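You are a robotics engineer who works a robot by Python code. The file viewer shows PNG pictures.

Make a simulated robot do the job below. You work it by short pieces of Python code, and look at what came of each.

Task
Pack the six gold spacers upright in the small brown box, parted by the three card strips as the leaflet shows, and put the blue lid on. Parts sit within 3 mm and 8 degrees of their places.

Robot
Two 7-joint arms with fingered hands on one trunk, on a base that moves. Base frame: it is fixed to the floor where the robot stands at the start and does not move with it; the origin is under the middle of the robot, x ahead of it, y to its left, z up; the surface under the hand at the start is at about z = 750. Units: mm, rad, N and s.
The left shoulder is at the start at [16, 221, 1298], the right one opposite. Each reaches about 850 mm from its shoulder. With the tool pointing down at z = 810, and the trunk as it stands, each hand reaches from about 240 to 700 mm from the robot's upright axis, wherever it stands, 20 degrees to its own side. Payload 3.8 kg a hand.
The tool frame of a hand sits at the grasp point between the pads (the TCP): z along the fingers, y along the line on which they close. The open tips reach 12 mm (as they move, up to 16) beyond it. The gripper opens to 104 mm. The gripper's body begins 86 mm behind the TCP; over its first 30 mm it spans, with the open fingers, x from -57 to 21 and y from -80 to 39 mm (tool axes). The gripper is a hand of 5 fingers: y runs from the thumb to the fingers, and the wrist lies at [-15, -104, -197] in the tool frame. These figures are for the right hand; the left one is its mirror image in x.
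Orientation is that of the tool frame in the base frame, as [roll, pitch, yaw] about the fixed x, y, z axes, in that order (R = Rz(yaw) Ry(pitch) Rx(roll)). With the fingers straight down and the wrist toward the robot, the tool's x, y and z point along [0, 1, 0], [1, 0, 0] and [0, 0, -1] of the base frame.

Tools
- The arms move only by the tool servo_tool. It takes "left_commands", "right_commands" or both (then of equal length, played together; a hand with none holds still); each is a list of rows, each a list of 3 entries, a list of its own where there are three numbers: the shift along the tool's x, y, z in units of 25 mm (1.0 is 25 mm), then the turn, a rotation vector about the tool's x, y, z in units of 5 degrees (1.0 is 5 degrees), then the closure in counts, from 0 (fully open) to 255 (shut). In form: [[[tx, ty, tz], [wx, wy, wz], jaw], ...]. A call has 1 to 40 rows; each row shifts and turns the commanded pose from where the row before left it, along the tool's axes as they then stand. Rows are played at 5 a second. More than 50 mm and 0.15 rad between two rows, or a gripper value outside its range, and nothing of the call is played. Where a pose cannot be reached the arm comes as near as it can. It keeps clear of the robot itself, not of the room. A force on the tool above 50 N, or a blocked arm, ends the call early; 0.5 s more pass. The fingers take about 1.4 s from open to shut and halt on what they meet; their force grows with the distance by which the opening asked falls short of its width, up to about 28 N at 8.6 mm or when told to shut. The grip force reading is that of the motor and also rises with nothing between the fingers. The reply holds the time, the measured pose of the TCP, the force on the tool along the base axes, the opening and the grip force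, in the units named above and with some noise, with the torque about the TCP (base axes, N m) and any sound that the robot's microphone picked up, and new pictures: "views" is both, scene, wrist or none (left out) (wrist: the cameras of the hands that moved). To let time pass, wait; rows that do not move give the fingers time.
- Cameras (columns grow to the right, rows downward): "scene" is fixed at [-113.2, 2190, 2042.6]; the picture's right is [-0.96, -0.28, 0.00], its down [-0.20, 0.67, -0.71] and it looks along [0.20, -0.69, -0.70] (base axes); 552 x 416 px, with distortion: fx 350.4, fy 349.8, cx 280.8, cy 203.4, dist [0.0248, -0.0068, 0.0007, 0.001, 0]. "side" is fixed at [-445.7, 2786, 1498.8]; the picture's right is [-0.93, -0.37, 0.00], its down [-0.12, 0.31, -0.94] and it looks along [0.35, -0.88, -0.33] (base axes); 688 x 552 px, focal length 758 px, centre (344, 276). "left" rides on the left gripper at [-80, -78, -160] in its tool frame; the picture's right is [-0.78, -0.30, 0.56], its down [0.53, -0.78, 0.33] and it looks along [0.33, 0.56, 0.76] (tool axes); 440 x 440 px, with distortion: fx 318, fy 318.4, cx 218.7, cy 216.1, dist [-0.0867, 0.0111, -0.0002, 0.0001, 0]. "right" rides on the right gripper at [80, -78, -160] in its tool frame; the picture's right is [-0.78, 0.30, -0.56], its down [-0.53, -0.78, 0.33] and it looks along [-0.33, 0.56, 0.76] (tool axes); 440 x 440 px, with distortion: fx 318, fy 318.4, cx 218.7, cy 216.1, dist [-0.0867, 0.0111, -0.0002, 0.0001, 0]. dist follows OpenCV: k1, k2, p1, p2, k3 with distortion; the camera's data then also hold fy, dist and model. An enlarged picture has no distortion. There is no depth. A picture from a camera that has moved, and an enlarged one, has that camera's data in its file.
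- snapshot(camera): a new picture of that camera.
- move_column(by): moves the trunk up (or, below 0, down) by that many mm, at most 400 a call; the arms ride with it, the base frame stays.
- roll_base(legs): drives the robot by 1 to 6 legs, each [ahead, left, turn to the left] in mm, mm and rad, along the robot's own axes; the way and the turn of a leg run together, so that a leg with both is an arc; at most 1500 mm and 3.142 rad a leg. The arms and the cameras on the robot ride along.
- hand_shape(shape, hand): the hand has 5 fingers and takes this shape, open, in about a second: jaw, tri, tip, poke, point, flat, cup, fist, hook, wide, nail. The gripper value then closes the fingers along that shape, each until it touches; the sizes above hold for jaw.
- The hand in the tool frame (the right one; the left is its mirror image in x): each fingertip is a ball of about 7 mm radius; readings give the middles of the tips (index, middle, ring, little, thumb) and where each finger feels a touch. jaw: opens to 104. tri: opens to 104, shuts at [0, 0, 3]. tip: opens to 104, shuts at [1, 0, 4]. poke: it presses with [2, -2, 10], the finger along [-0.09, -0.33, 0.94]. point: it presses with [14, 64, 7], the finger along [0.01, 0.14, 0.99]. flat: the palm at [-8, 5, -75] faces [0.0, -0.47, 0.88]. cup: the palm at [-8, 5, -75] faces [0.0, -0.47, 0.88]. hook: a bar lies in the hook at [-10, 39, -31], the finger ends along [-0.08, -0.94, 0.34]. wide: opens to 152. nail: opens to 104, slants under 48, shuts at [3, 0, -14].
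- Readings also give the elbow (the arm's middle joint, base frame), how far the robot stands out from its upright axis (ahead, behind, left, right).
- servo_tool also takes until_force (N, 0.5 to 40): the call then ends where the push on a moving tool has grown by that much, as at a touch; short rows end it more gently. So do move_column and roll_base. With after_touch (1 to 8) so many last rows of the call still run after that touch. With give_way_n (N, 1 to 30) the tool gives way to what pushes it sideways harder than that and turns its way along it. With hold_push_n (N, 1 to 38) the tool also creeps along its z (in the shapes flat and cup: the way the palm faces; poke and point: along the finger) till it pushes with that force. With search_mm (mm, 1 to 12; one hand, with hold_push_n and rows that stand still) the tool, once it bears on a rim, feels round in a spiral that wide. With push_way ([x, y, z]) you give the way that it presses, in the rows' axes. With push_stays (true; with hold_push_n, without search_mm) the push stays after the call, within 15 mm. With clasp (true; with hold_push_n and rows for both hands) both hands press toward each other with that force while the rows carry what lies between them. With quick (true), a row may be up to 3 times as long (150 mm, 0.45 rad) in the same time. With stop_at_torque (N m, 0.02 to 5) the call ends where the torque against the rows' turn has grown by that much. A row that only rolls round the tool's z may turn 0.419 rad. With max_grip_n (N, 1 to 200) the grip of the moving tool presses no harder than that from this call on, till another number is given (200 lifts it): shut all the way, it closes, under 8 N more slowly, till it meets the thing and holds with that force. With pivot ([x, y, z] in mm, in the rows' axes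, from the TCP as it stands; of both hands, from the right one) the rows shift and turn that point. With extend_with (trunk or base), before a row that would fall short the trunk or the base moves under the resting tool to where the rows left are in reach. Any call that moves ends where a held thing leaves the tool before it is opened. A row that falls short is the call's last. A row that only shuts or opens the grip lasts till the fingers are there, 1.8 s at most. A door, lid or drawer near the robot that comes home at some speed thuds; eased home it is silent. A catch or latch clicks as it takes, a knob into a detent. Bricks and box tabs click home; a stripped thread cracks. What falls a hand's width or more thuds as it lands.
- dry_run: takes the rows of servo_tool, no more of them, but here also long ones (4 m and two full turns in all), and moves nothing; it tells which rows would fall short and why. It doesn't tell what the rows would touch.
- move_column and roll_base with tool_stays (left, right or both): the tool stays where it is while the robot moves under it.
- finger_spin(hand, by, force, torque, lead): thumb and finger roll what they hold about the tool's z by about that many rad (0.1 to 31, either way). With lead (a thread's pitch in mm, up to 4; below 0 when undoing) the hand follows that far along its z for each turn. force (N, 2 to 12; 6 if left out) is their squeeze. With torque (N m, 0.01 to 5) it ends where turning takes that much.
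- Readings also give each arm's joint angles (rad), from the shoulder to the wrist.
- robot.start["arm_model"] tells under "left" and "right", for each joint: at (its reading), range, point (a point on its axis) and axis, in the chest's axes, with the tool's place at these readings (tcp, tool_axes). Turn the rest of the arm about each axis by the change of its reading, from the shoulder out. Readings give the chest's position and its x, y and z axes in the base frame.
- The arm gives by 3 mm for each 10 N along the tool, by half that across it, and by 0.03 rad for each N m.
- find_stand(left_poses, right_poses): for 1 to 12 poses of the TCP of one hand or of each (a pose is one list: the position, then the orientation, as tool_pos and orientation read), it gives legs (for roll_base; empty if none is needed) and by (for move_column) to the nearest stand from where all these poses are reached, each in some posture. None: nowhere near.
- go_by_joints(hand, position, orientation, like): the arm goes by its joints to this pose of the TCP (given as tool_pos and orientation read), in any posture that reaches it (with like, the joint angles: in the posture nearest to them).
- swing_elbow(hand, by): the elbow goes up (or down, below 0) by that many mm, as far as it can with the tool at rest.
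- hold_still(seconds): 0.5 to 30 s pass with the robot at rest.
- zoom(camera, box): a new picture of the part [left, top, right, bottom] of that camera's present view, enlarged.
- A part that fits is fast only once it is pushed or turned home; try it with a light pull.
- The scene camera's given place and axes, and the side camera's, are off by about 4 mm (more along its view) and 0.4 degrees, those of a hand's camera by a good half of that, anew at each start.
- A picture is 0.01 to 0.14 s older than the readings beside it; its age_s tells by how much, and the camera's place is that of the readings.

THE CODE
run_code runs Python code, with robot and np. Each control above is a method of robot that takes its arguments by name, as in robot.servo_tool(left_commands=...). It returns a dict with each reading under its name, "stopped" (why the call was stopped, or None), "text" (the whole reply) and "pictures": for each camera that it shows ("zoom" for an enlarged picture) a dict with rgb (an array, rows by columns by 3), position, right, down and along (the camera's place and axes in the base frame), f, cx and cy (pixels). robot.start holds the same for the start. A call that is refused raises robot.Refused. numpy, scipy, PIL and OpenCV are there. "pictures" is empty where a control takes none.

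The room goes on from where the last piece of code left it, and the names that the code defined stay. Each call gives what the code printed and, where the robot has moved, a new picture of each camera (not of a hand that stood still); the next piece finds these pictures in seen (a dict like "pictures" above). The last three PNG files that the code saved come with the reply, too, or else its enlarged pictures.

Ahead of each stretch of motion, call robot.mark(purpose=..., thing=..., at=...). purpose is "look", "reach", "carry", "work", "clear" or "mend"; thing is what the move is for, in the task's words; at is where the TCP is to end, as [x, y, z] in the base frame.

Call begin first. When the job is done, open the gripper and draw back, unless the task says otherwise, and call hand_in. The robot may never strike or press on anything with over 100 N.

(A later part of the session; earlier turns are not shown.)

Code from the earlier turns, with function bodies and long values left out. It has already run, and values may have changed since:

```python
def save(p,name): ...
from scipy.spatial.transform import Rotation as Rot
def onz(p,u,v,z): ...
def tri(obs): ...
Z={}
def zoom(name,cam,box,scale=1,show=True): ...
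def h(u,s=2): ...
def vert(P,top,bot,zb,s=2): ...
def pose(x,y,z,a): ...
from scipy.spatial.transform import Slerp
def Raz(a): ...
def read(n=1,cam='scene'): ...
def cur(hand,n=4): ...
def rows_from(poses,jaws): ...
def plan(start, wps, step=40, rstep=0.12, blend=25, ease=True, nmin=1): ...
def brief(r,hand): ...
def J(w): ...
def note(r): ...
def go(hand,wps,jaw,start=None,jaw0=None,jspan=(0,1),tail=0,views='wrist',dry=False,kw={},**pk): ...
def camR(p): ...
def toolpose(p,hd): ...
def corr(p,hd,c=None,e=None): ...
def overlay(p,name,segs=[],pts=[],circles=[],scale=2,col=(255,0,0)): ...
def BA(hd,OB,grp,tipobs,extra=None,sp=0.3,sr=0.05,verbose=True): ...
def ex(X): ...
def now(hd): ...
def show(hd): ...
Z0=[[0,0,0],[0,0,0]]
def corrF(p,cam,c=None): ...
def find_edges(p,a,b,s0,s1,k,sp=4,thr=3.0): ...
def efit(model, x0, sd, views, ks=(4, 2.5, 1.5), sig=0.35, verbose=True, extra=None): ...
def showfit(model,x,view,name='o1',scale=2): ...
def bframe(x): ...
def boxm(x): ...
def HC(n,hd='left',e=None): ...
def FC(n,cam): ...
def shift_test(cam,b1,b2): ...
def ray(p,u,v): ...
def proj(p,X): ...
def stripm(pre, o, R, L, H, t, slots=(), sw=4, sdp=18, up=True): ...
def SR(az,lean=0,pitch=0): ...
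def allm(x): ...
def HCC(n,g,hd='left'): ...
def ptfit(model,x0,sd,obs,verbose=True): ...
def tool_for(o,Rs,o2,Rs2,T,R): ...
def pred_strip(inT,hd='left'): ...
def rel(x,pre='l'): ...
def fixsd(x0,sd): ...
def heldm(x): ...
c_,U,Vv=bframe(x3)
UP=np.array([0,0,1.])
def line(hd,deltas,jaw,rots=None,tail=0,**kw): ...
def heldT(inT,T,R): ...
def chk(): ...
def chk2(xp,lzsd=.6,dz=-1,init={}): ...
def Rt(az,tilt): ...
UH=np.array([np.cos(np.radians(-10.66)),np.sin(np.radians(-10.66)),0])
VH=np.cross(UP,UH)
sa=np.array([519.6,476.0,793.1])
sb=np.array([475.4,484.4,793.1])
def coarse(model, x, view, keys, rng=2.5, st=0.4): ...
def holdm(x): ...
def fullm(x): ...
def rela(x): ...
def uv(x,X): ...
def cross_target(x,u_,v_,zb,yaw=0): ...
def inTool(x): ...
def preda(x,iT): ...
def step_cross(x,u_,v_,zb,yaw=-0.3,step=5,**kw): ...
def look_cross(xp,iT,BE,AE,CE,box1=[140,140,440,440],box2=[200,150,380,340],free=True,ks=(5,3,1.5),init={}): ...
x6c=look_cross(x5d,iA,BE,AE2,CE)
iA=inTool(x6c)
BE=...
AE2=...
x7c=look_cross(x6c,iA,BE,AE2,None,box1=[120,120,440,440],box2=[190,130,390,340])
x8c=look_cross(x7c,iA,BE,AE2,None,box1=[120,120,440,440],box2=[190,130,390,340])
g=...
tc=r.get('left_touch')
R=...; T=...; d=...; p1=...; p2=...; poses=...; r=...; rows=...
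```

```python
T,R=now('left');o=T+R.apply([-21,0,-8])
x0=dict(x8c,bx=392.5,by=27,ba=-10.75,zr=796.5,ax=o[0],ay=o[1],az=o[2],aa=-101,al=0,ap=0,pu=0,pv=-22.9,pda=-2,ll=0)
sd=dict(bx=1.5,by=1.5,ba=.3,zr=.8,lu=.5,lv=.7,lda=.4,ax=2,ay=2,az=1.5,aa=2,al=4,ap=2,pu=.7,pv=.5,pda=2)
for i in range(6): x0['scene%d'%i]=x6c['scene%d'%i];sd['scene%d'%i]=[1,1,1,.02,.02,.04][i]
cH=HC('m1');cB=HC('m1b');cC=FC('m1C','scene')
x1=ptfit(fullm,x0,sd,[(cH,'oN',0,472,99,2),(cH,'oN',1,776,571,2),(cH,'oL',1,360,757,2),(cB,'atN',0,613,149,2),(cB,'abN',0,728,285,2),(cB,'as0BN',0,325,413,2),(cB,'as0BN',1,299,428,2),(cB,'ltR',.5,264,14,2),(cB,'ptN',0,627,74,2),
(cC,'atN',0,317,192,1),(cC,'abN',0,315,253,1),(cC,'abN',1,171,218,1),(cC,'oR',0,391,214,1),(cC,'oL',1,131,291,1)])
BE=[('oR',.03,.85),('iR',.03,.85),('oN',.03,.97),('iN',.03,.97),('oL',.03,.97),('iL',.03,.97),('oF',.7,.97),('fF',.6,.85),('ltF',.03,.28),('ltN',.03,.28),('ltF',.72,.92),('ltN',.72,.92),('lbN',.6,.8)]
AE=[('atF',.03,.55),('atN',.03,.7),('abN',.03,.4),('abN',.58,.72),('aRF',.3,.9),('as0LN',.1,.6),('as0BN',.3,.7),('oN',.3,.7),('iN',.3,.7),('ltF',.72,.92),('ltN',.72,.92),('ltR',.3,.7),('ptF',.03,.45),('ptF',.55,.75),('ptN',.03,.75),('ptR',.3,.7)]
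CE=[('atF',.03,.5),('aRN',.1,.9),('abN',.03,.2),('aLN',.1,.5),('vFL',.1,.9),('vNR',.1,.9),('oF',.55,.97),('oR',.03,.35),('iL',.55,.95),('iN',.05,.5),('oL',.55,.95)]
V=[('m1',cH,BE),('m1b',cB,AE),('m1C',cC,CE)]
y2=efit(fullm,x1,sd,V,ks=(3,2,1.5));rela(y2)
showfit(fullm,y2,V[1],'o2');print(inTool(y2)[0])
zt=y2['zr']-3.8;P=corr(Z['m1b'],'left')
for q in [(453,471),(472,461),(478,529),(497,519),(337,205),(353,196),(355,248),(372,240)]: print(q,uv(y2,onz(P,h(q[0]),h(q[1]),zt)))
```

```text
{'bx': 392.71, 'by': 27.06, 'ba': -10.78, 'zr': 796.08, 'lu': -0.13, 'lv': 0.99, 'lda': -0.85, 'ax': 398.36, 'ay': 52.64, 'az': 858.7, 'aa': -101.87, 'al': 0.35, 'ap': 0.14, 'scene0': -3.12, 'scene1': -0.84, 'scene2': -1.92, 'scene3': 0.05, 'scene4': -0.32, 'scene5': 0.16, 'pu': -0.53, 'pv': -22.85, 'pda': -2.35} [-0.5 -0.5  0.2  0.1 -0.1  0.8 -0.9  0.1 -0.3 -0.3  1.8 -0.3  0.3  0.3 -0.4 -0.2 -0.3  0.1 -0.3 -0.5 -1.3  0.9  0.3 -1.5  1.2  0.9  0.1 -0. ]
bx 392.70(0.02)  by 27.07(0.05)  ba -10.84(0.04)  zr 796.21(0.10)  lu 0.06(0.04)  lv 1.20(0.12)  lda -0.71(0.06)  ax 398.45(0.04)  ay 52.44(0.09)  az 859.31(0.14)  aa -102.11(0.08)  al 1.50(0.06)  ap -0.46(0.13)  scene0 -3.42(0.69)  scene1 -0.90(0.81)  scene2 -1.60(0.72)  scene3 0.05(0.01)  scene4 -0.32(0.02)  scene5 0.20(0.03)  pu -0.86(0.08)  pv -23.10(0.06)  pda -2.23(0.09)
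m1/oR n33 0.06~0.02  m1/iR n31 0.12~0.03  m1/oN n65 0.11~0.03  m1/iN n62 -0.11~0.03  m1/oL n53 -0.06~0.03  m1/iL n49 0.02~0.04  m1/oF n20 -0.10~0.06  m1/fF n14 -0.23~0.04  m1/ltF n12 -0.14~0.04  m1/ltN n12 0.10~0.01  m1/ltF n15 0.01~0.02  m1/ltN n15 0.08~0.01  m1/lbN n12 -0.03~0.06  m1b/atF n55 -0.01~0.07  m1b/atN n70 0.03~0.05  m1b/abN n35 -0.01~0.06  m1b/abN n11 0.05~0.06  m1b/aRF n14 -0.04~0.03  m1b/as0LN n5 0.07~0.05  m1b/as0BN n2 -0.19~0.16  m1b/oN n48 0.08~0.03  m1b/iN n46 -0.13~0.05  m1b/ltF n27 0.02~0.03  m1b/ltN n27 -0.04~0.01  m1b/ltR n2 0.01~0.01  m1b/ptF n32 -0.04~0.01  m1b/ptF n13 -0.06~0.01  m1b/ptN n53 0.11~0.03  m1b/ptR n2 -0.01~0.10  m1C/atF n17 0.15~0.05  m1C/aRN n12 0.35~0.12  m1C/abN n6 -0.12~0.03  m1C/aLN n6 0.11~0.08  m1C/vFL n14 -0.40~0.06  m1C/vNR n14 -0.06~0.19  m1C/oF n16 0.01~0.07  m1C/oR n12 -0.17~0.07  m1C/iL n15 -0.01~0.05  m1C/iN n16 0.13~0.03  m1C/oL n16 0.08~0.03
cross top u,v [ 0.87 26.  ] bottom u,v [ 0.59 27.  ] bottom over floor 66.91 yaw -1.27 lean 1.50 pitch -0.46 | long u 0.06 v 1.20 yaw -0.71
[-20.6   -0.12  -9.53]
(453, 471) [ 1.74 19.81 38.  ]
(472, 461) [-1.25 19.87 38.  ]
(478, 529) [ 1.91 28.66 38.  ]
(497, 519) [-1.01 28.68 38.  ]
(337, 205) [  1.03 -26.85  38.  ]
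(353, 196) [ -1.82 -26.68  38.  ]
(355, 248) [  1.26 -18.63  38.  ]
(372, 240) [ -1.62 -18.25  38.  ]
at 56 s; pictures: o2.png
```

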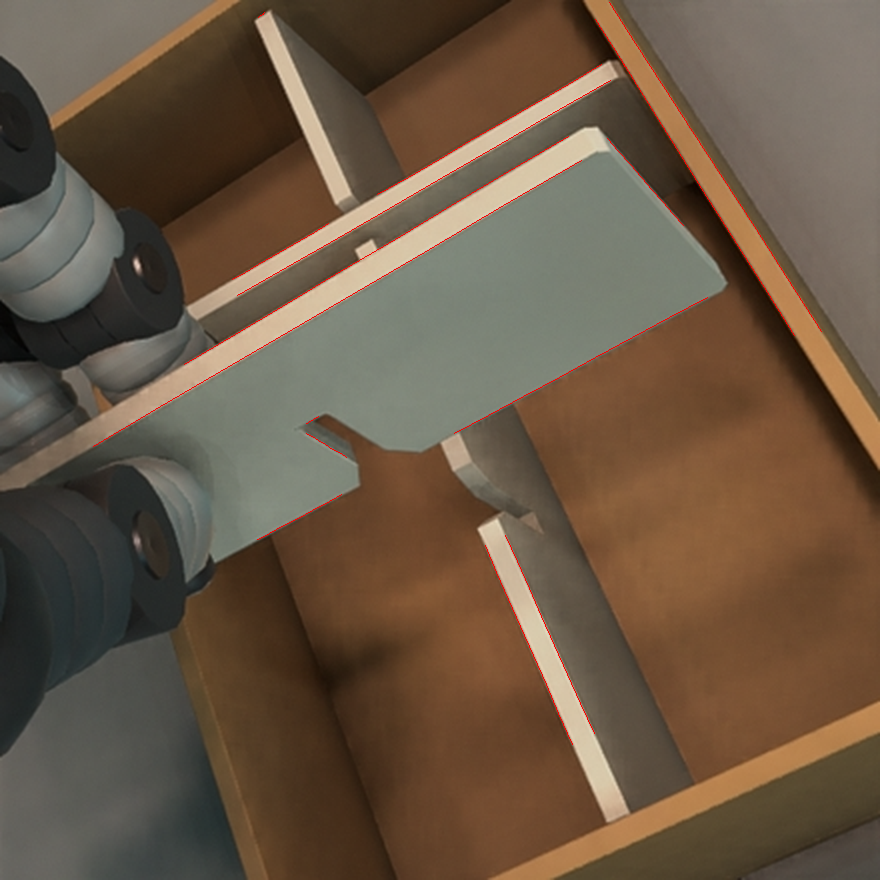

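```python
y2['lv']=0.75
iA=inTool(y2)
t1=cross_target(y2,0.25,24.25,57,0);t2=cross_target(y2,0.25,24.25,46,0)
T,R=now('left');mid=((T+t1[0])/2,Slerp([0,1],Rot.concatenate([R,t1[1]]))(0.5))
poses=[(T,R),mid,t1,(t1[0]-UP*4.5,t1[1]),(t1[0]-UP*8.5,t1[1]),t2,t2]
r=note(robot.servo_tool(left_commands=rows_from(poses,[255]*6),views='none'));brief(r,'left')
BE=[('oR',.03,.8),('iR',.03,.8),('oN',.03,.97),('iN',.03,.5),('iN',.8,.97),('oL',.03,.97),('iL',.03,.97),('oF',.75,.97),('fF',.62,.8),('ltF',.03,.28),('ltN',.03,.28),('ltF',.72,.92),('ltN',.72,.92)]
AE=[('atF',.03,.55),('atN',.03,.7),('abN',.03,.4),('abN',.58,.68),('aRF',.3,.9),('as0LN',.1,.6),('as0BN',.3,.7),('oN',.3,.7),('iN',.3,.5),('ltF',.72,.92),('ltN',.72,.92),('ptF',.03,.45),('ptN',.03,.45)]
CE=[('atF',.03,.3),('aRN',.1,.9),('aLN',.1,.8),('vFL',.1,.9),('vNR',.1,.9),('oF',.7,.97),('oR',.03,.8),('iL',.55,.95),('iN',.05,.5),('oL',.55,.95)]
y3=look_cross(y2,iA,BE,AE,CE,box1=[140,110,440,410],box2=[200,160,380,340],free=False,ks=(3,2,1.5))
```

```text
t 57.3 stopped None pos [419.0, 44.4, 829.1] az -99.95 z-axis [-0.46 -5.3 ] F [0.4, -0.2, 0.3] w 0.4 grip 5.4 elbow [227.1, 362.8, 878.8]
bx 393.05(0.02)  by 26.09(0.05)  ba -10.86(0.03)  zr 797.48(0.09)  lu 0.05(0.04)  lv 0.75(0.05)  lda -0.65(0.05)  ax 399.76(0.05)  ay 50.27(0.07)  az 838.98(0.10)  aa -100.97(0.09)  al 0.06(0.07)  ap 0.34(0.14)  scene0 -3.29(0.69)  scene1 -1.65(0.76)  scene2 -1.01(0.72)  scene3 0.06(0.01)  scene4 -0.32(0.02)  scene5 0.18(0.03)  ll -0.07(0.94)  pu -0.86(0.50)  pv -23.03(0.10)  pda -2.17(0.20)
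n1/oR n30 0.03~0.03  n1/iR n29 0.10~0.03  n1/oN n64 0.03~0.04  n1/iN n24 -0.20~0.04  n1/iN n15 -0.09~0.01  n1/oL n53 -0.04~0.04  n1/iL n50 0.07~0.04  n1/oF n17 0.01~0.04  n1/fF n10 -0.07~0.12  n1/ltF n11 -0.14~0.02  n1/ltN n11 0.11~0.01  n1/ltF n14 -0.06~0.03  n1/ltN n14 -0.00~0.01  n1b/atF n49 -0.03~0.05  n1b/atN n62 0.04~0.06  n1b/abN n31 -0.01~0.07  n1b/abN n7 0.05~0.11  n1b/aRF n12 -0.04~0.03  n1b/as0LN n5 0.10~0.02  n1b/as0BN n2 -0.14~0.10  n1b/oN n45 0.04~0.03  n1b/iN n19 0.00~0.07  n1b/ltF n25 0.06~0.03  n1b/ltN n25 -0.02~0.02  n1b/ptF n30 -0.07~0.02  n1b/ptN n30 0.08~0.02  n1C/atF n12 0.09~0.08  n1C/aRN n15 0.25~0.26  n1C/aLN n11 0.63~0.37  n1C/vFL n18 -0.20~0.10  n1C/vNR n17 -0.12~0.26  n1C/oF n13 -0.21~0.10  n1C/oR n38 -0.14~0.08  n1C/iL n19 -0.02~0.11  n1C/iN n21 0.23~0.08  n1C/oL n20 0.06~0.05
cross top u,v [ 2.03 25.01] bottom u,v [ 2.26 25.06] bottom over floor 45.31 yaw -0.10 lean 0.06 pitch 0.34 | long u 0.05 v 0.75 yaw -0.65
at 57 s; pictures: scene, left, side, o1.png, o2.png, o3.png
```

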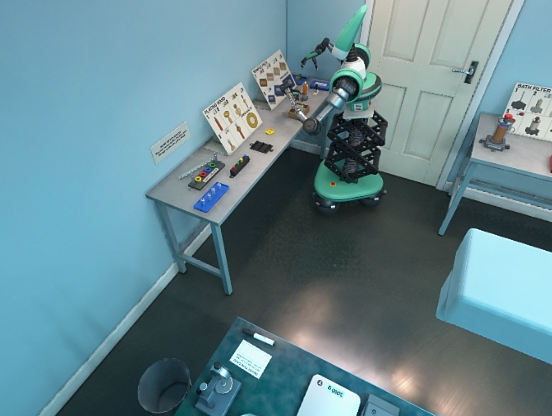

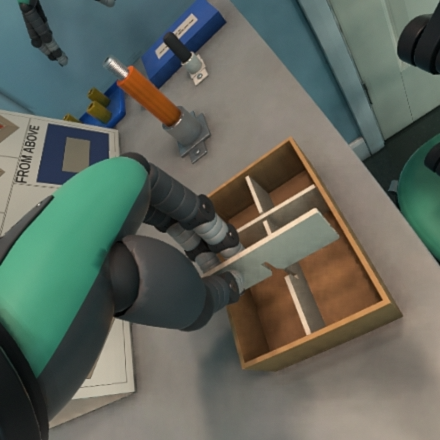

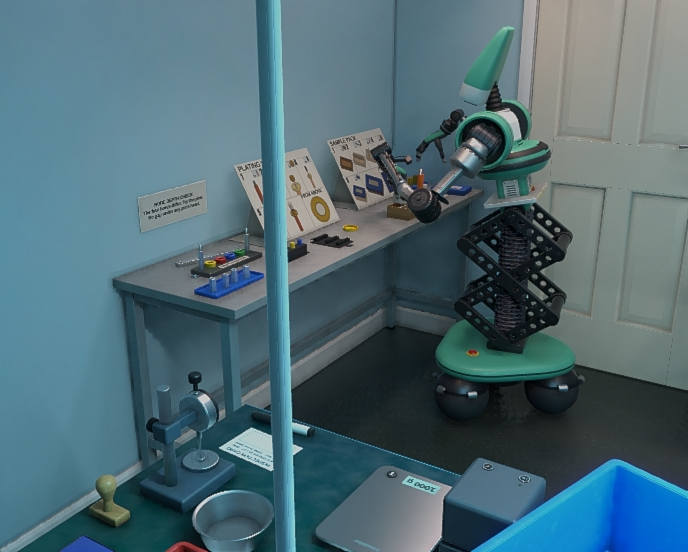

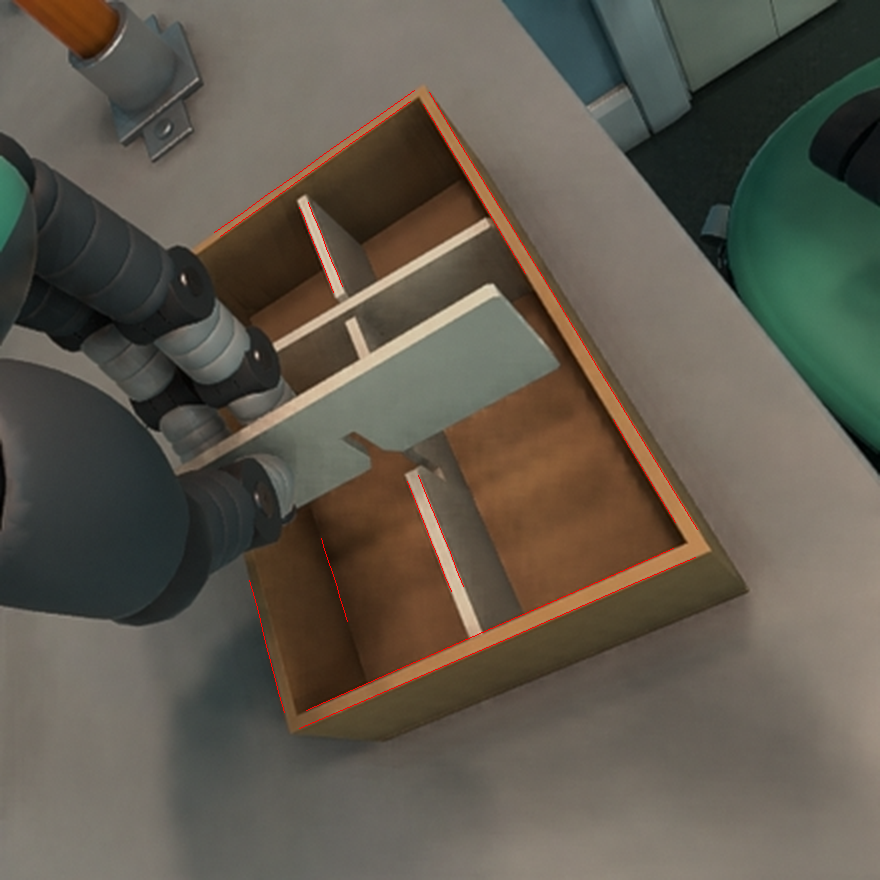

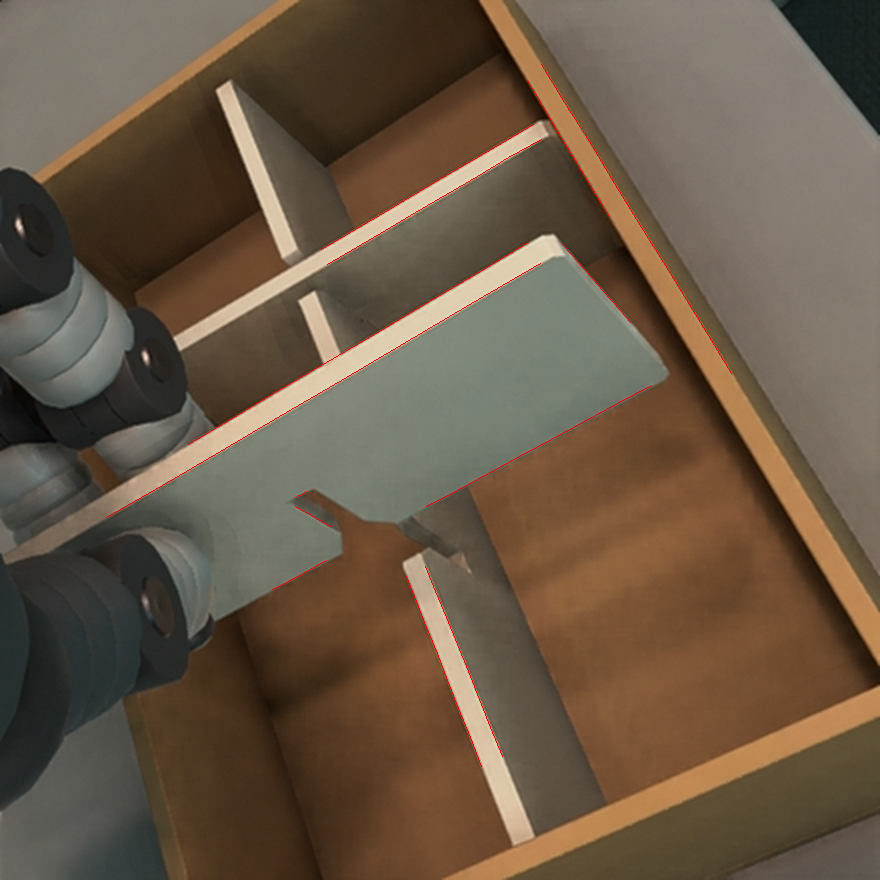

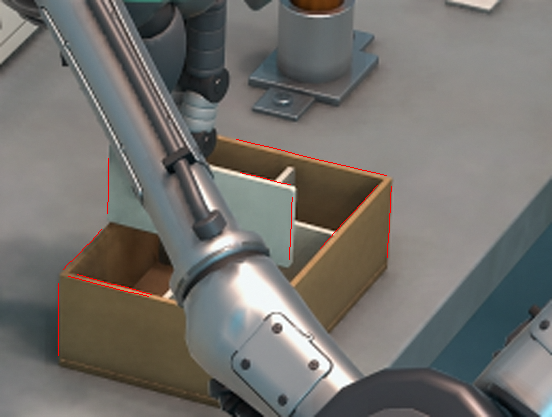

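```python
iA=inTool(y3)
step_cross(y3,0.2,24.25,43.3,yaw=0)
y4=look_cross(y3,iA,BE,AE,CE,box1=[140,110,440,410],box2=[200,160,380,340],free=False,ks=(3,2,1.5))
```

```text
t 58.0 stopped None pos [417.9, 43.8, 827.6] az -99.40 z-axis [-0.88 -5.34] F [0.2, 0.8, -0.7] w 0.4 grip 5.8 elbow [223.5, 360.2, 875.0]
bx 392.61(0.02)  by 26.50(0.05)  ba -10.86(0.03)  zr 795.91(0.09)  lu 0.05(0.04)  lv 0.75(0.05)  lda -0.69(0.05)  ax 397.90(0.05)  ay 49.73(0.07)  az 835.52(0.10)  aa -100.43(0.10)  al -0.13(0.07)  ap -0.22(0.14)  scene0 -3.55(0.69)  scene1 -1.77(0.76)  scene2 -2.04(0.72)  scene3 0.04(0.01)  scene4 -0.32(0.02)  scene5 0.18(0.03)  ll -0.10(0.94)  pu -0.86(0.50)  pv -23.06(0.10)  pda -2.05(0.20)
n1/oR n30 -0.04~0.11  n1/iR n29 0.06~0.08  n1/oN n64 0.00~0.04  n1/iN n24 -0.15~0.06  n1/iN n15 -0.17~0.02  n1/oL n54 -0.02~0.08  n1/iL n50 0.06~0.04  n1/oF n17 0.04~0.05  n1/fF n10 0.19~0.13  n1/ltF n11 -0.12~0.03  n1/ltN n11 0.10~0.01  n1/ltF n14 -0.07~0.02  n1/ltN n15 -0.01~0.02  n1b/atF n49 -0.02~0.05  n1b/atN n62 0.06~0.06  n1b/abN n31 -0.03~0.09  n1b/abN n7 0.03~0.09  n1b/aRF n12 -0.02~0.05  n1b/as0LN n5 0.09~0.02  n1b/as0BN n2 -0.12~0.11  n1b/oN n45 0.02~0.02  n1b/iN n20 0.01~0.13  n1b/ltF n25 0.07~0.03  n1b/ltN n25 -0.02~0.02  n1b/ptF n30 -0.07~0.02  n1b/ptN n31 0.08~0.01  n1C/atF n12 -0.03~0.12  n1C/aRN n15 0.04~0.33  n1C/aLN n13 0.65~0.13  n1C/vFL n18 -0.17~0.15  n1C/vNR n17 -0.10~0.25  n1C/oF n13 -0.20~0.12  n1C/oR n38 -0.08~0.10  n1C/iL n19 -0.01~0.13  n1C/iN n21 0.22~0.07  n1C/oL n20 0.06~0.06
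cross top u,v [ 0.83 23.81] bottom u,v [ 0.68 23.72] bottom over floor 43.41 yaw 0.43 lean -0.13 pitch -0.22 | long u 0.05 v 0.75 yaw -0.69
at 58 s; pictures: scene, side, o1.png, o2.png, o3.png
```

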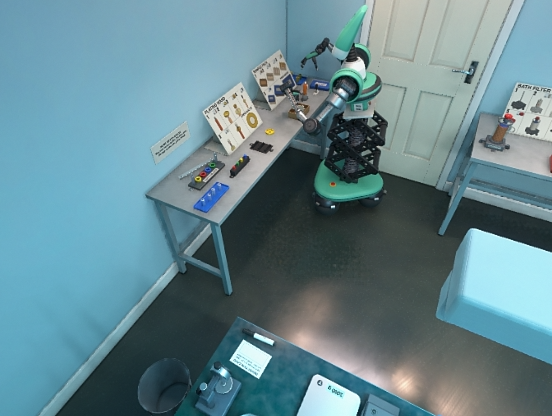

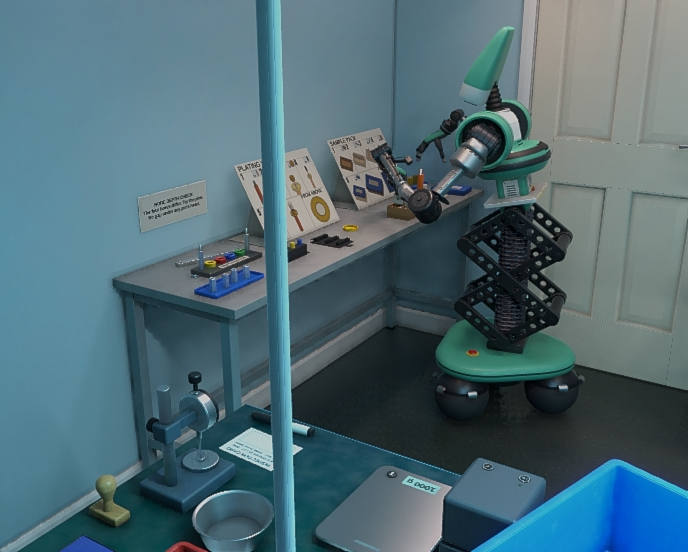

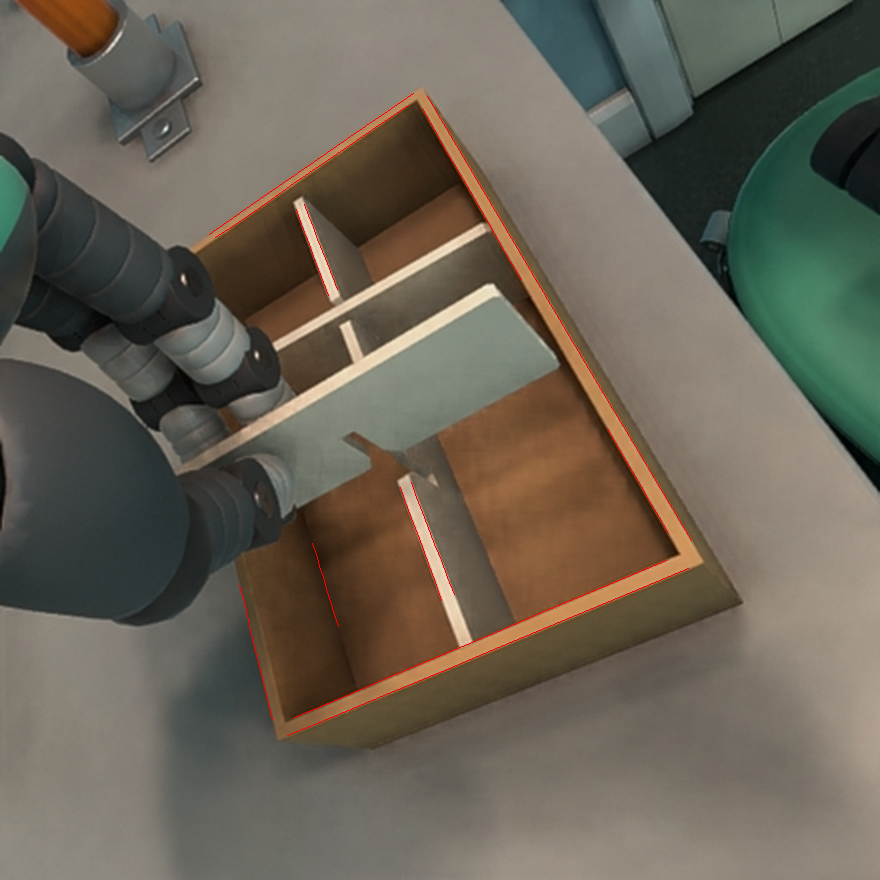

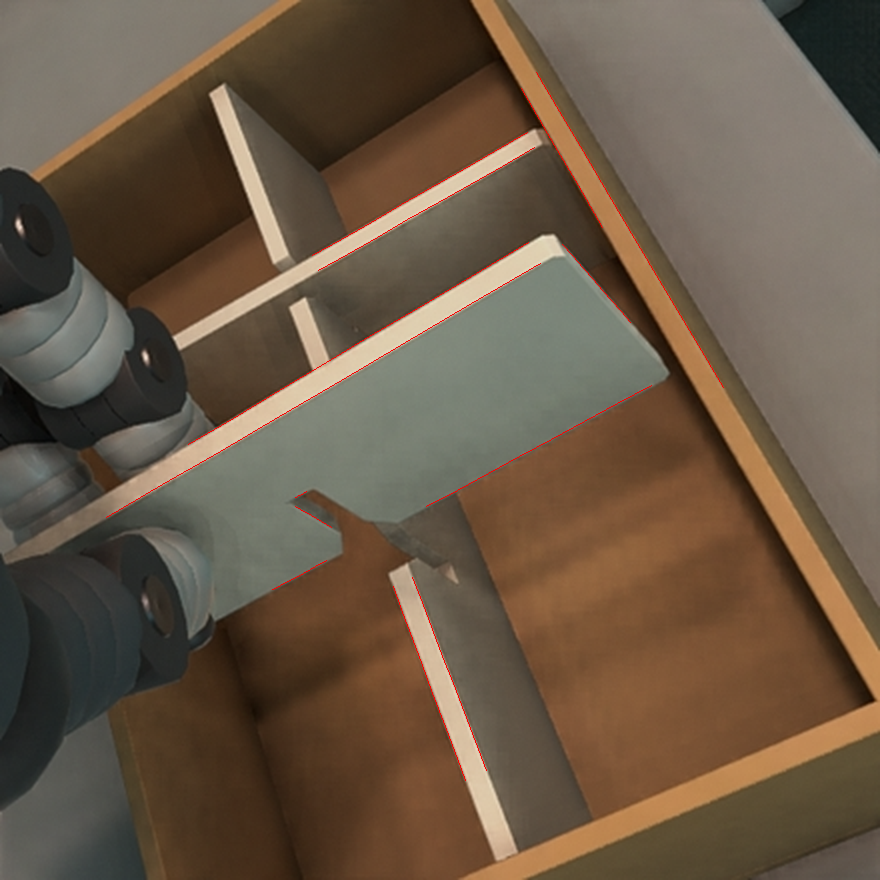

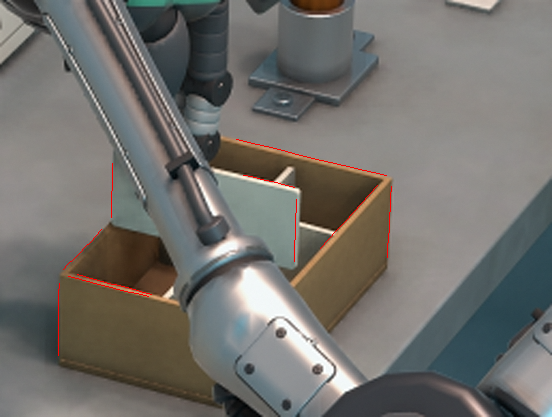

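```python
r=line('left',[-U*0.55+Vv*0.4-UP*0.7,-UP*2.2,-UP*3.5,-UP*3.5,-UP*2],255,until_force=2.5,tail=1);print(r['left_fingertips'])
BE=[('oR',.03,.8),('iR',.03,.8),('oN',.03,.97),('iN',.03,.5),('iN',.8,.97),('oL',.03,.97),('iL',.03,.97),('oF',.78,.97),('ltF',.03,.28),('ltN',.03,.28),('ltF',.72,.92),('ltN',.72,.92)]
AE=[('atF',.03,.55),('atN',.03,.7),('abN',.05,.4),('aRF',.45,.9),('as0LN',.05,.4),('as0BN',.3,.7),('oN',.3,.7),('iN',.3,.5),('ltF',.72,.92),('ltN',.72,.92),('ptF',.03,.45),('ptN',.03,.45)]
CE=[('atF',.03,.3),('aRN',.4,.9),('aLN',.1,.8),('vFL',.1,.9),('vNR',.1,.9),('oF',.7,.97),('oR',.03,.6),('iL',.55,.95),('iN',.05,.5),('oL',.55,.95)]
y5=look_cross(y4,iA,BE,AE,CE,box1=[130,110,440,420],box2=[200,160,380,340],free=True,ks=(4,2.5,1.5))
```

```text
t 59.5 stopped None pos [417.4, 46.0, 814.4] az -99.39 z-axis [-0.94 -5.33] F [0.2, 0.4, 1.1] w 0.4 grip 5.6 elbow [221.1, 361.8, 875.3]
left now [418.11  45.43 813.69] az -99.26 zaxis [-0.91 -5.39]
[[-9.3, 6.9, 3.6], [9.3, 7.0, 3.8], [25.0, -5.4, -65.8], [36.6, -6.4, -71.1], [0.6, -7.2, 2.6]]
bx 393.10(0.02)  by 26.41(0.05)  ba -10.48(0.03)  zr 795.80(0.09)  lu 0.04(0.05)  lv 0.75(0.05)  lda -0.70(0.05)  ax 398.10(0.05)  ay 49.49(0.11)  az 822.66(0.16)  aa -100.76(0.11)  al 0.17(0.11)  ap 0.04(0.16)  scene0 -3.18(0.69)  scene1 -2.06(0.77)  scene2 -1.97(0.72)  scene3 0.04(0.01)  scene4 -0.33(0.02)  scene5 0.16(0.03)  ll -0.19(0.92)  pu -0.86(0.50)  pv -23.07(0.10)  pda -2.13(0.20)
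n1/oR n30 0.04~0.03  n1/iR n29 0.17~0.08  n1/oN n63 0.05~0.03  n1/iN n24 -0.11~0.07  n1/iN n15 -0.05~0.03  n1/oL n54 -0.02~0.08  n1/iL n50 0.05~0.03  n1/oF n15 -0.08~0.07  n1/ltF n11 -0.13~0.02  n1/ltN n11 0.12~0.02  n1/ltF n14 -0.00~0.03  n1/ltN n14 0.06~0.02  n1b/atF n49 -0.08~0.03  n1b/atN n62 0.07~0.04  n1b/abN n30 0.18~0.27  n1b/aRF n9 -0.22~0.18  n1b/as0LN n3 0.07~0.02  n1b/as0BN n2 -0.18~0.14  n1b/oN n46 -0.03~0.02  n1b/iN n20 -0.05~0.13  n1b/ltF n26 0.02~0.02  n1b/ltN n26 -0.05~0.01  n1b/ptF n31 -0.07~0.02  n1b/ptN n32 0.07~0.02  n1C/atF n12 0.10~0.06  n1C/aRN n9 0.39~0.28  n1C/aLN n12 0.62~0.27  n1C/vFL n18 -0.29~0.12  n1C/vNR n17 -0.16~0.27  n1C/oF n13 -0.09~0.08  n1C/oR n28 -0.14~0.10  n1C/iL n19 -0.15~0.12  n1C/iN n21 0.27~0.08  n1C/oL n20 0.06~0.08
cross top u,v [ 0.72 23.61] bottom u,v [ 0.74 23.73] bottom over floor 30.66 yaw -0.28 lean 0.17 pitch 0.04 | long u 0.04 v 0.75 yaw -0.70
at 60 s; pictures: scene, left, side, o1.png, o2.png, o3.png
```

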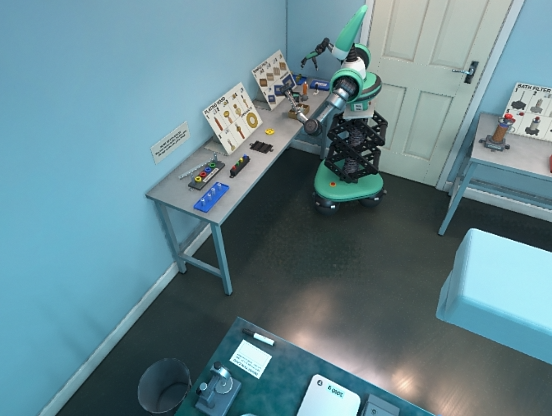

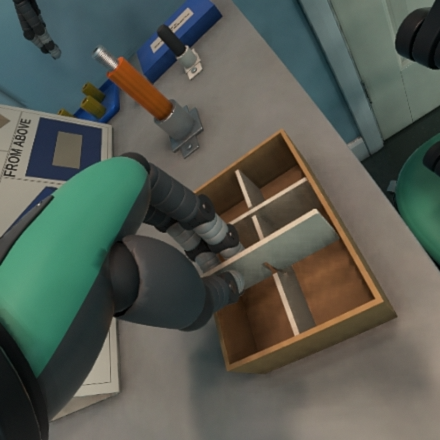

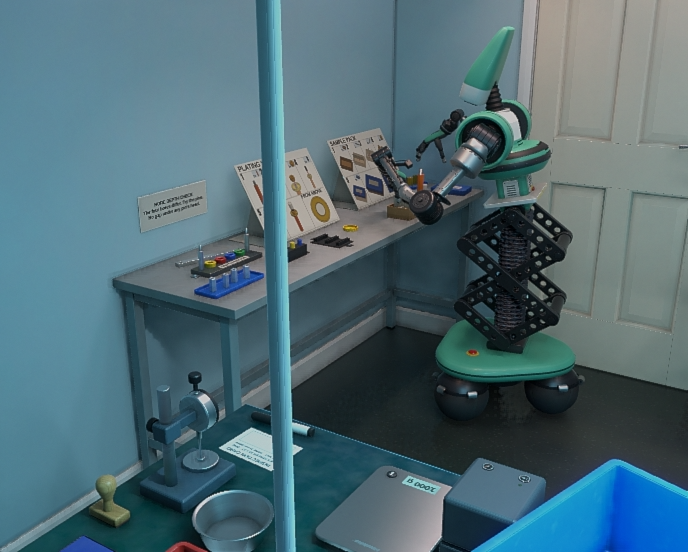

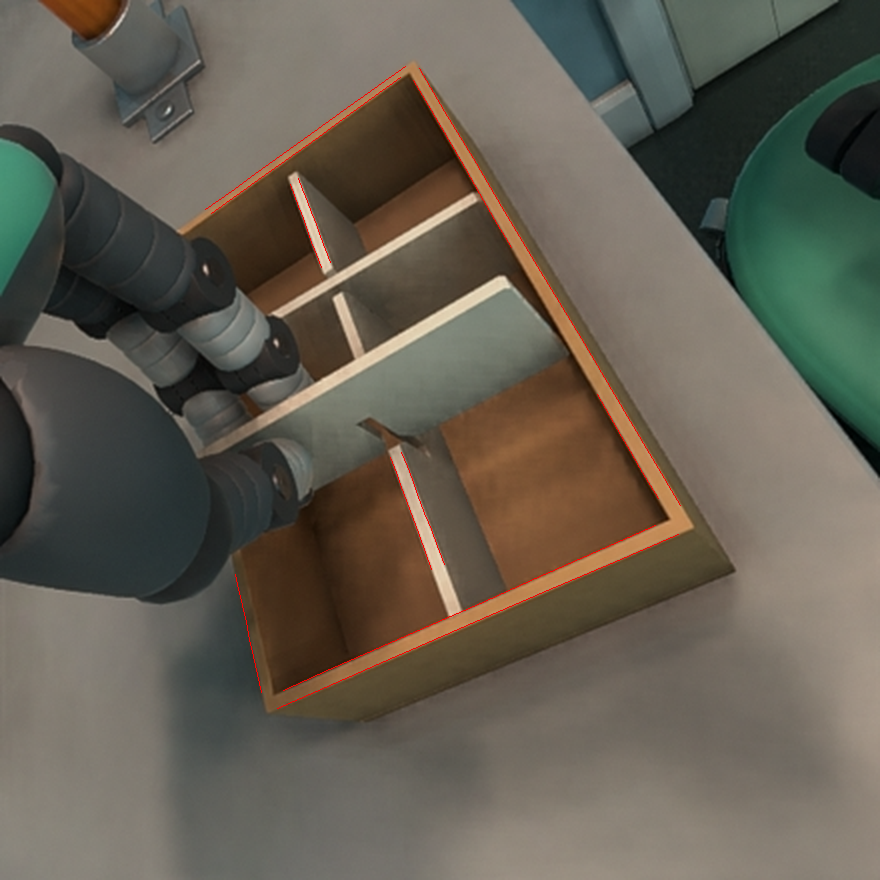

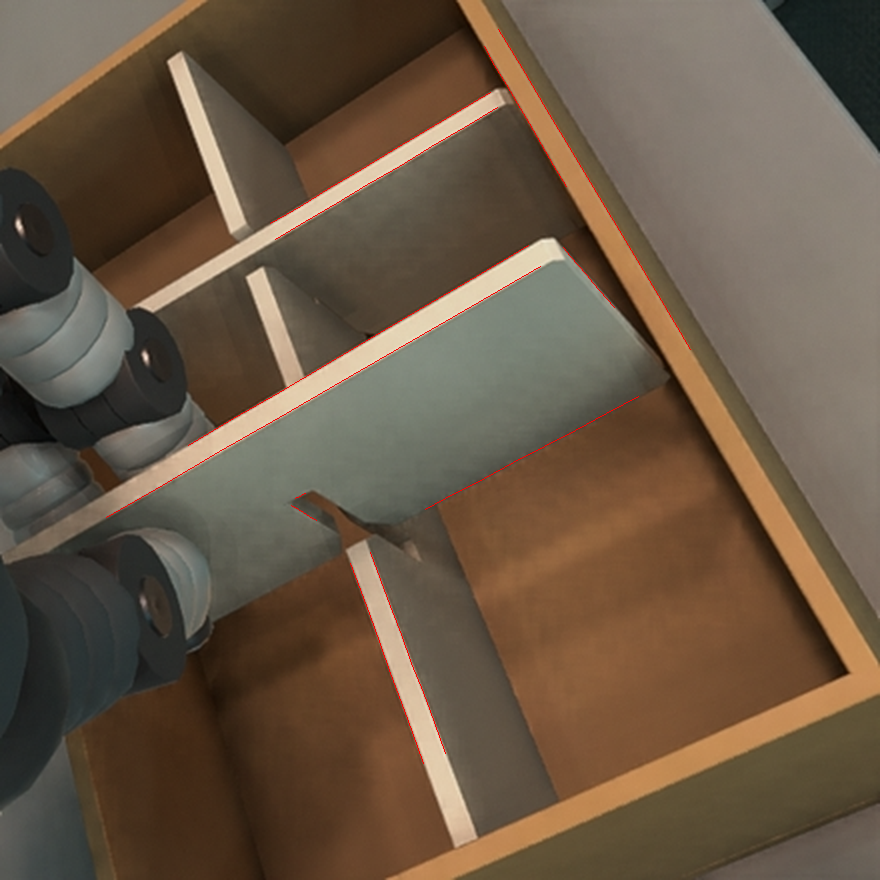

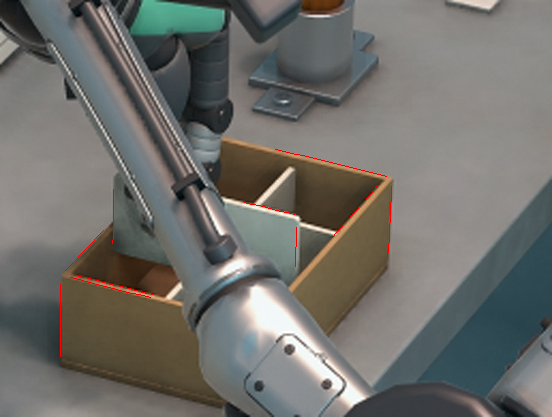

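```python
r=line('left',[-U*0.35+Vv*0.25-UP*2,-U*0.3+Vv*0.25-UP*3.5]+[-UP*3.6]*6+[-UP*1.8,-UP*0.8],255,until_force=2.5,tail=1);print(r['left_fingertips'],r.get('left_touch'))
BE=[('oR',.03,.7),('iR',.03,.7),('oN',.03,.97),('iN',.03,.97),('oL',.03,.97),('iL',.03,.97),('oF',.85,.97),('ltF',.03,.28),('ltN',.03,.28),('ltF',.72,.92),('ltN',.72,.92)]
AE=[('atF',.03,.45),('atN',.03,.45),('atN',.55,.7),('abN',.15,.35),('atR',.3,.7),('oN',.3,.7),('iN',.3,.7),('ltF',.72,.92),('ltN',.72,.92),('ptF',.03,.45),('ptN',.03,.45)]
CE=[('atF',.03,.3),('atN',.03,.3),('vFL',.1,.9),('vNR',.1,.9),('oF',.7,.97),('oR',.03,.5),('iL',.55,.95),('iN',.05,.5),('oL',.55,.95)]
y6=look_cross(y5,iA,BE,AE,CE,box1=[110,80,440,410],box2=[200,140,380,340],free=True,ks=(4,2.5,1.5))
```

```text
t 61.9 stopped None pos [416.7, 46.7, 785.1] az -99.39 z-axis [-0.94 -5.33] F [-0.5, 0.4, 0.1] w 0.4 grip 5.6 elbow [206.5, 362.6, 871.7]
left now [416.17  46.48 783.81] az -99.31 zaxis [-0.86 -5.43]
[[-9.3, 6.9, 3.6], [9.3, 7.0, 3.8], [25.0, -5.4, -65.8], [36.6, -6.4, -71.1], [0.6, -7.2, 2.6]] [[-9.0, 2.0, 4.6], [9.6, 2.0, 3.0], None, None, [0.2, -1.3, 2.9]]
bx 391.87(0.02)  by 27.44(0.05)  ba -10.48(0.04)  zr 795.84(0.09)  lu -0.30(0.05)  lv 0.75(0.05)  lda -0.61(0.06)  ax 395.97(0.07)  ay 50.67(0.19)  az 792.97(0.31)  aa -100.42(0.35)  al 0.22(0.09)  ap 0.20(0.54)  scene0 -3.54(0.70)  scene1 -1.99(0.77)  scene2 -2.08(0.73)  scene3 0.04(0.01)  scene4 -0.33(0.02)  scene5 0.18(0.03)  ll -0.52(0.90)  pu -0.87(0.50)  pv -23.14(0.11)  pda -2.16(0.22)
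n1/oR n27 0.04~0.02  n1/iR n26 0.19~0.03  n1/oN n63 0.08~0.03  n1/iN n59 0.00~0.04  n1/oL n57 -0.06~0.06  n1/iL n53 -0.05~0.05  n1/oF n9 -0.17~0.15  n1/ltF n10 -0.12~0.02  n1/ltN n10 0.12~0.04  n1/ltF n15 -0.03~0.02  n1/ltN n15 0.12~0.03  n1b/atF n36 -0.05~0.02  n1b/atN n37 0.03~0.02  n1b/atN n11 -0.00~0.02  n1b/abN n15 -0.00~0.06  n1b/atR n2 0.00~0.01  n1b/oN n42 0.01~0.02  n1b/iN n41 -0.03~0.04  n1b/ltF n26 -0.01~0.03  n1b/ltN n26 -0.02~0.02  n1b/ptF n31 -0.08~0.03  n1b/ptN n31 0.07~0.02  n1C/atF n12 0.01~0.07  n1C/atN n12 -0.01~0.16  n1C/vFL n18 -0.09~0.12  n1C/vNR n17 0.21~0.26  n1C/oF n13 -0.17~0.15  n1C/oR n23 -0.05~0.07  n1C/iL n19 -0.06~0.03  n1C/iN n21 0.07~0.06  n1C/oL n20 0.19~0.13
cross top u,v [-0.19 23.59] bottom u,v [-0.06 23.73] bottom over floor 0.93 yaw 0.07 lean 0.22 pitch 0.20 | long u -0.30 v 0.75 yaw -0.61
at 62 s; pictures: scene, left, side, o1.png, o2.png, o3.png
```

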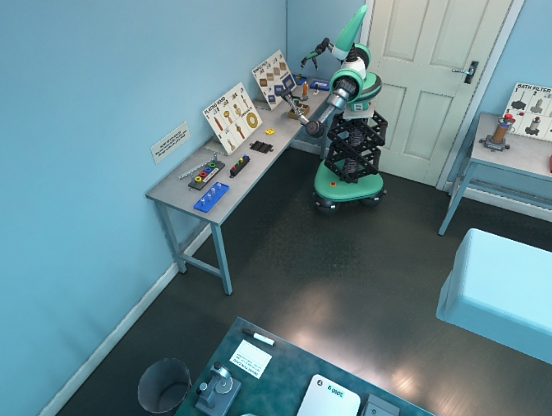

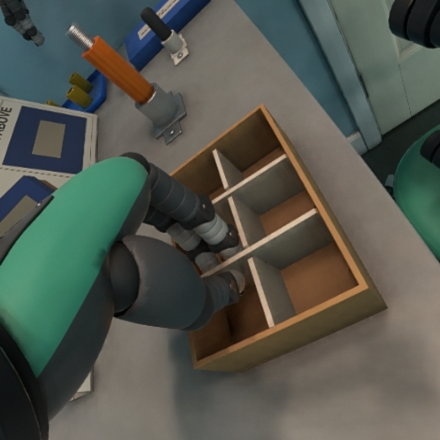

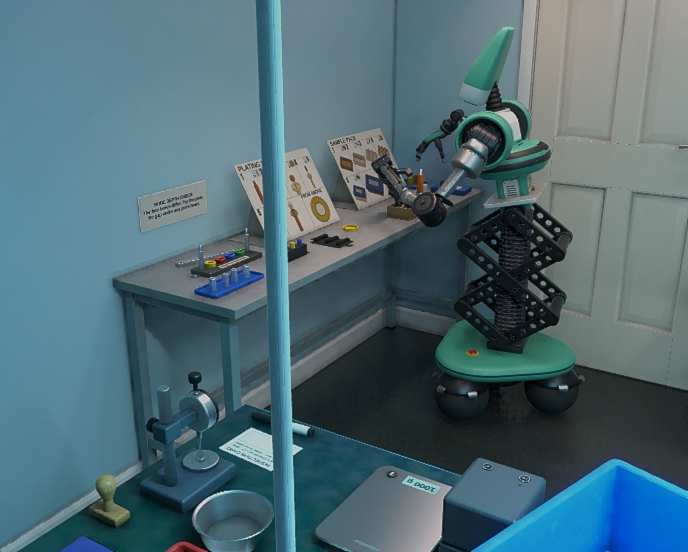

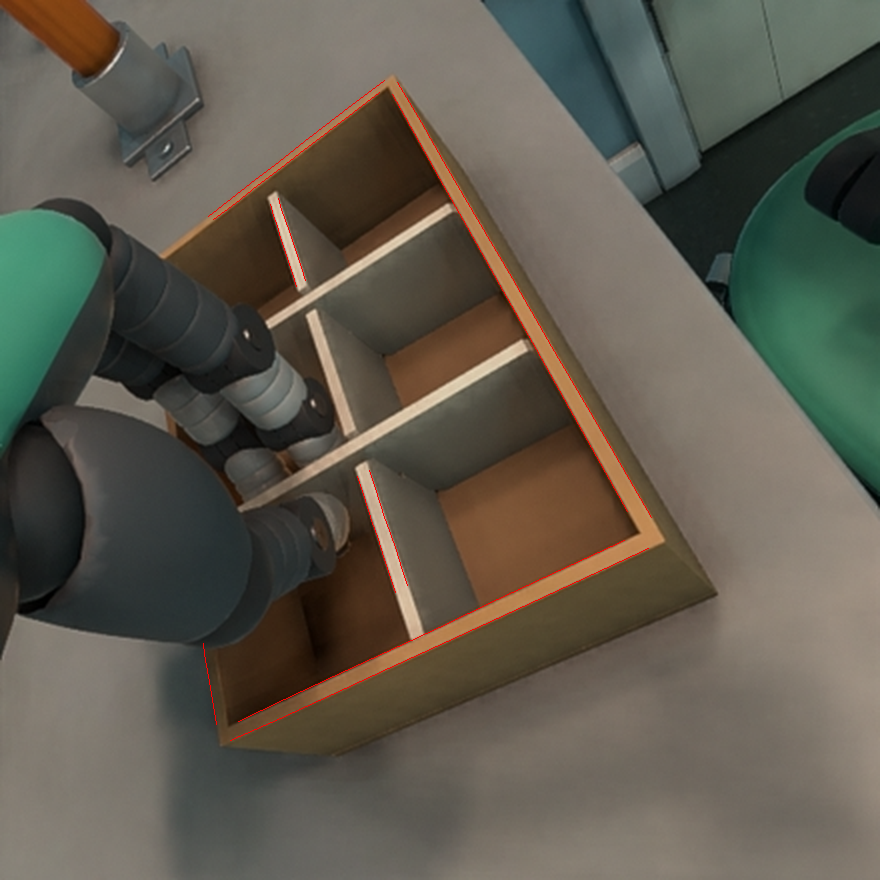

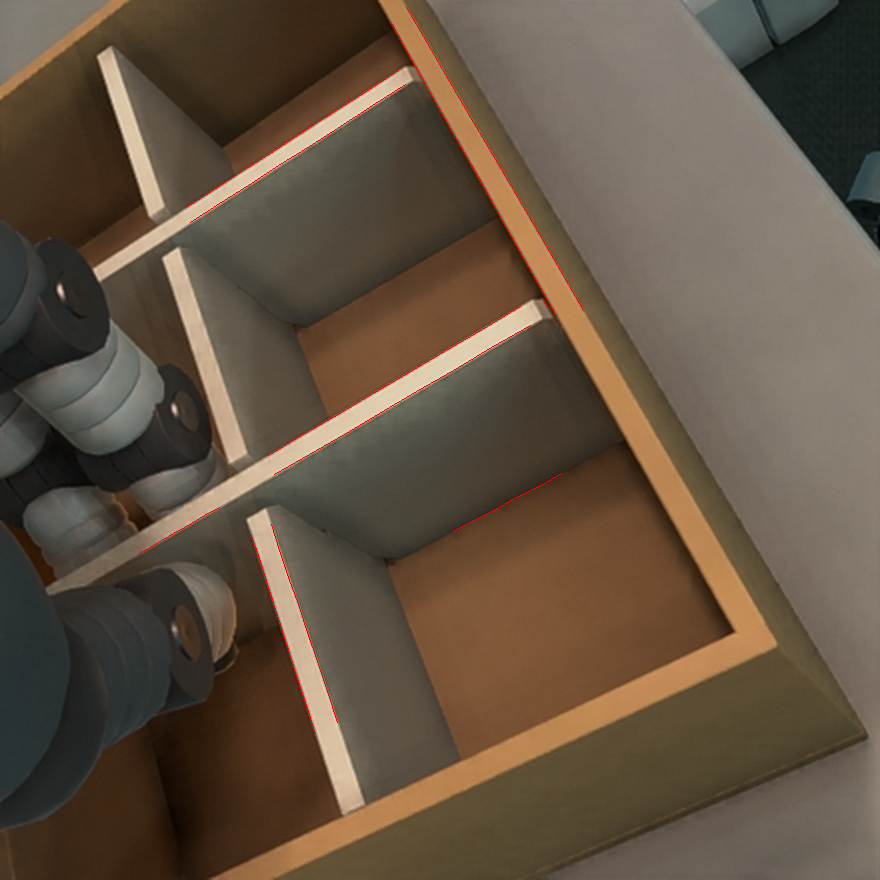

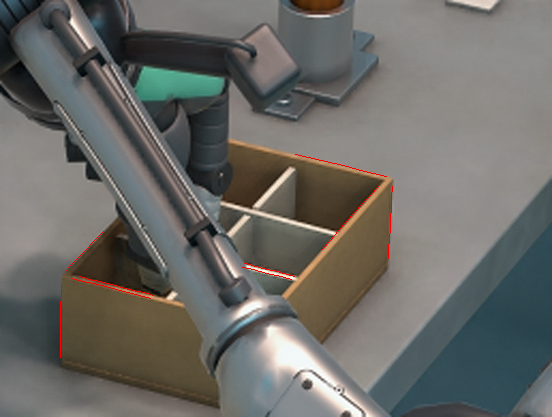

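```python
robot.mark(purpose='clear',thing='second short card strip',at=[430,330,900])
r=line('left',[-UP*0.8+Vv*0.2,[0,0,0],[0,0,0],[0,0,0],[0,0,0],[0,0,0]],[255,255,J(6.5),J(9.5),J(12.5),J(12.5)]);print(r['left_fingertips'],r.get('left_touch'))
zoom('n1','left',[110,80,440,410],2)
zoom('spR3','right',[170,130,280,280],2)
zoom('spL','left',[55,50,125,120],2,show=False)
zoom('spS','side',[395,165,435,200])
```

```text
t 64.2 stopped None pos [416.3, 45.6, 784.3] az -99.39 z-axis [-0.94 -5.33] F [-0.2, 0.2, -0.4] w 11.2 grip 0.1 elbow [209.4, 367.1, 869.2]
left now [415.61  47.17 783.72] az -99.29 zaxis [-0.93 -5.47]
[[-8.5, 13.9, 3.8], [9.1, 12.7, 3.8], [24.9, -6.9, -56.1], [35.9, -8.9, -61.2], [0.4, -14.3, 3.5]] None
at 64 s; pictures: scene, left, side, n1.png, spR3.png, spS.png
```

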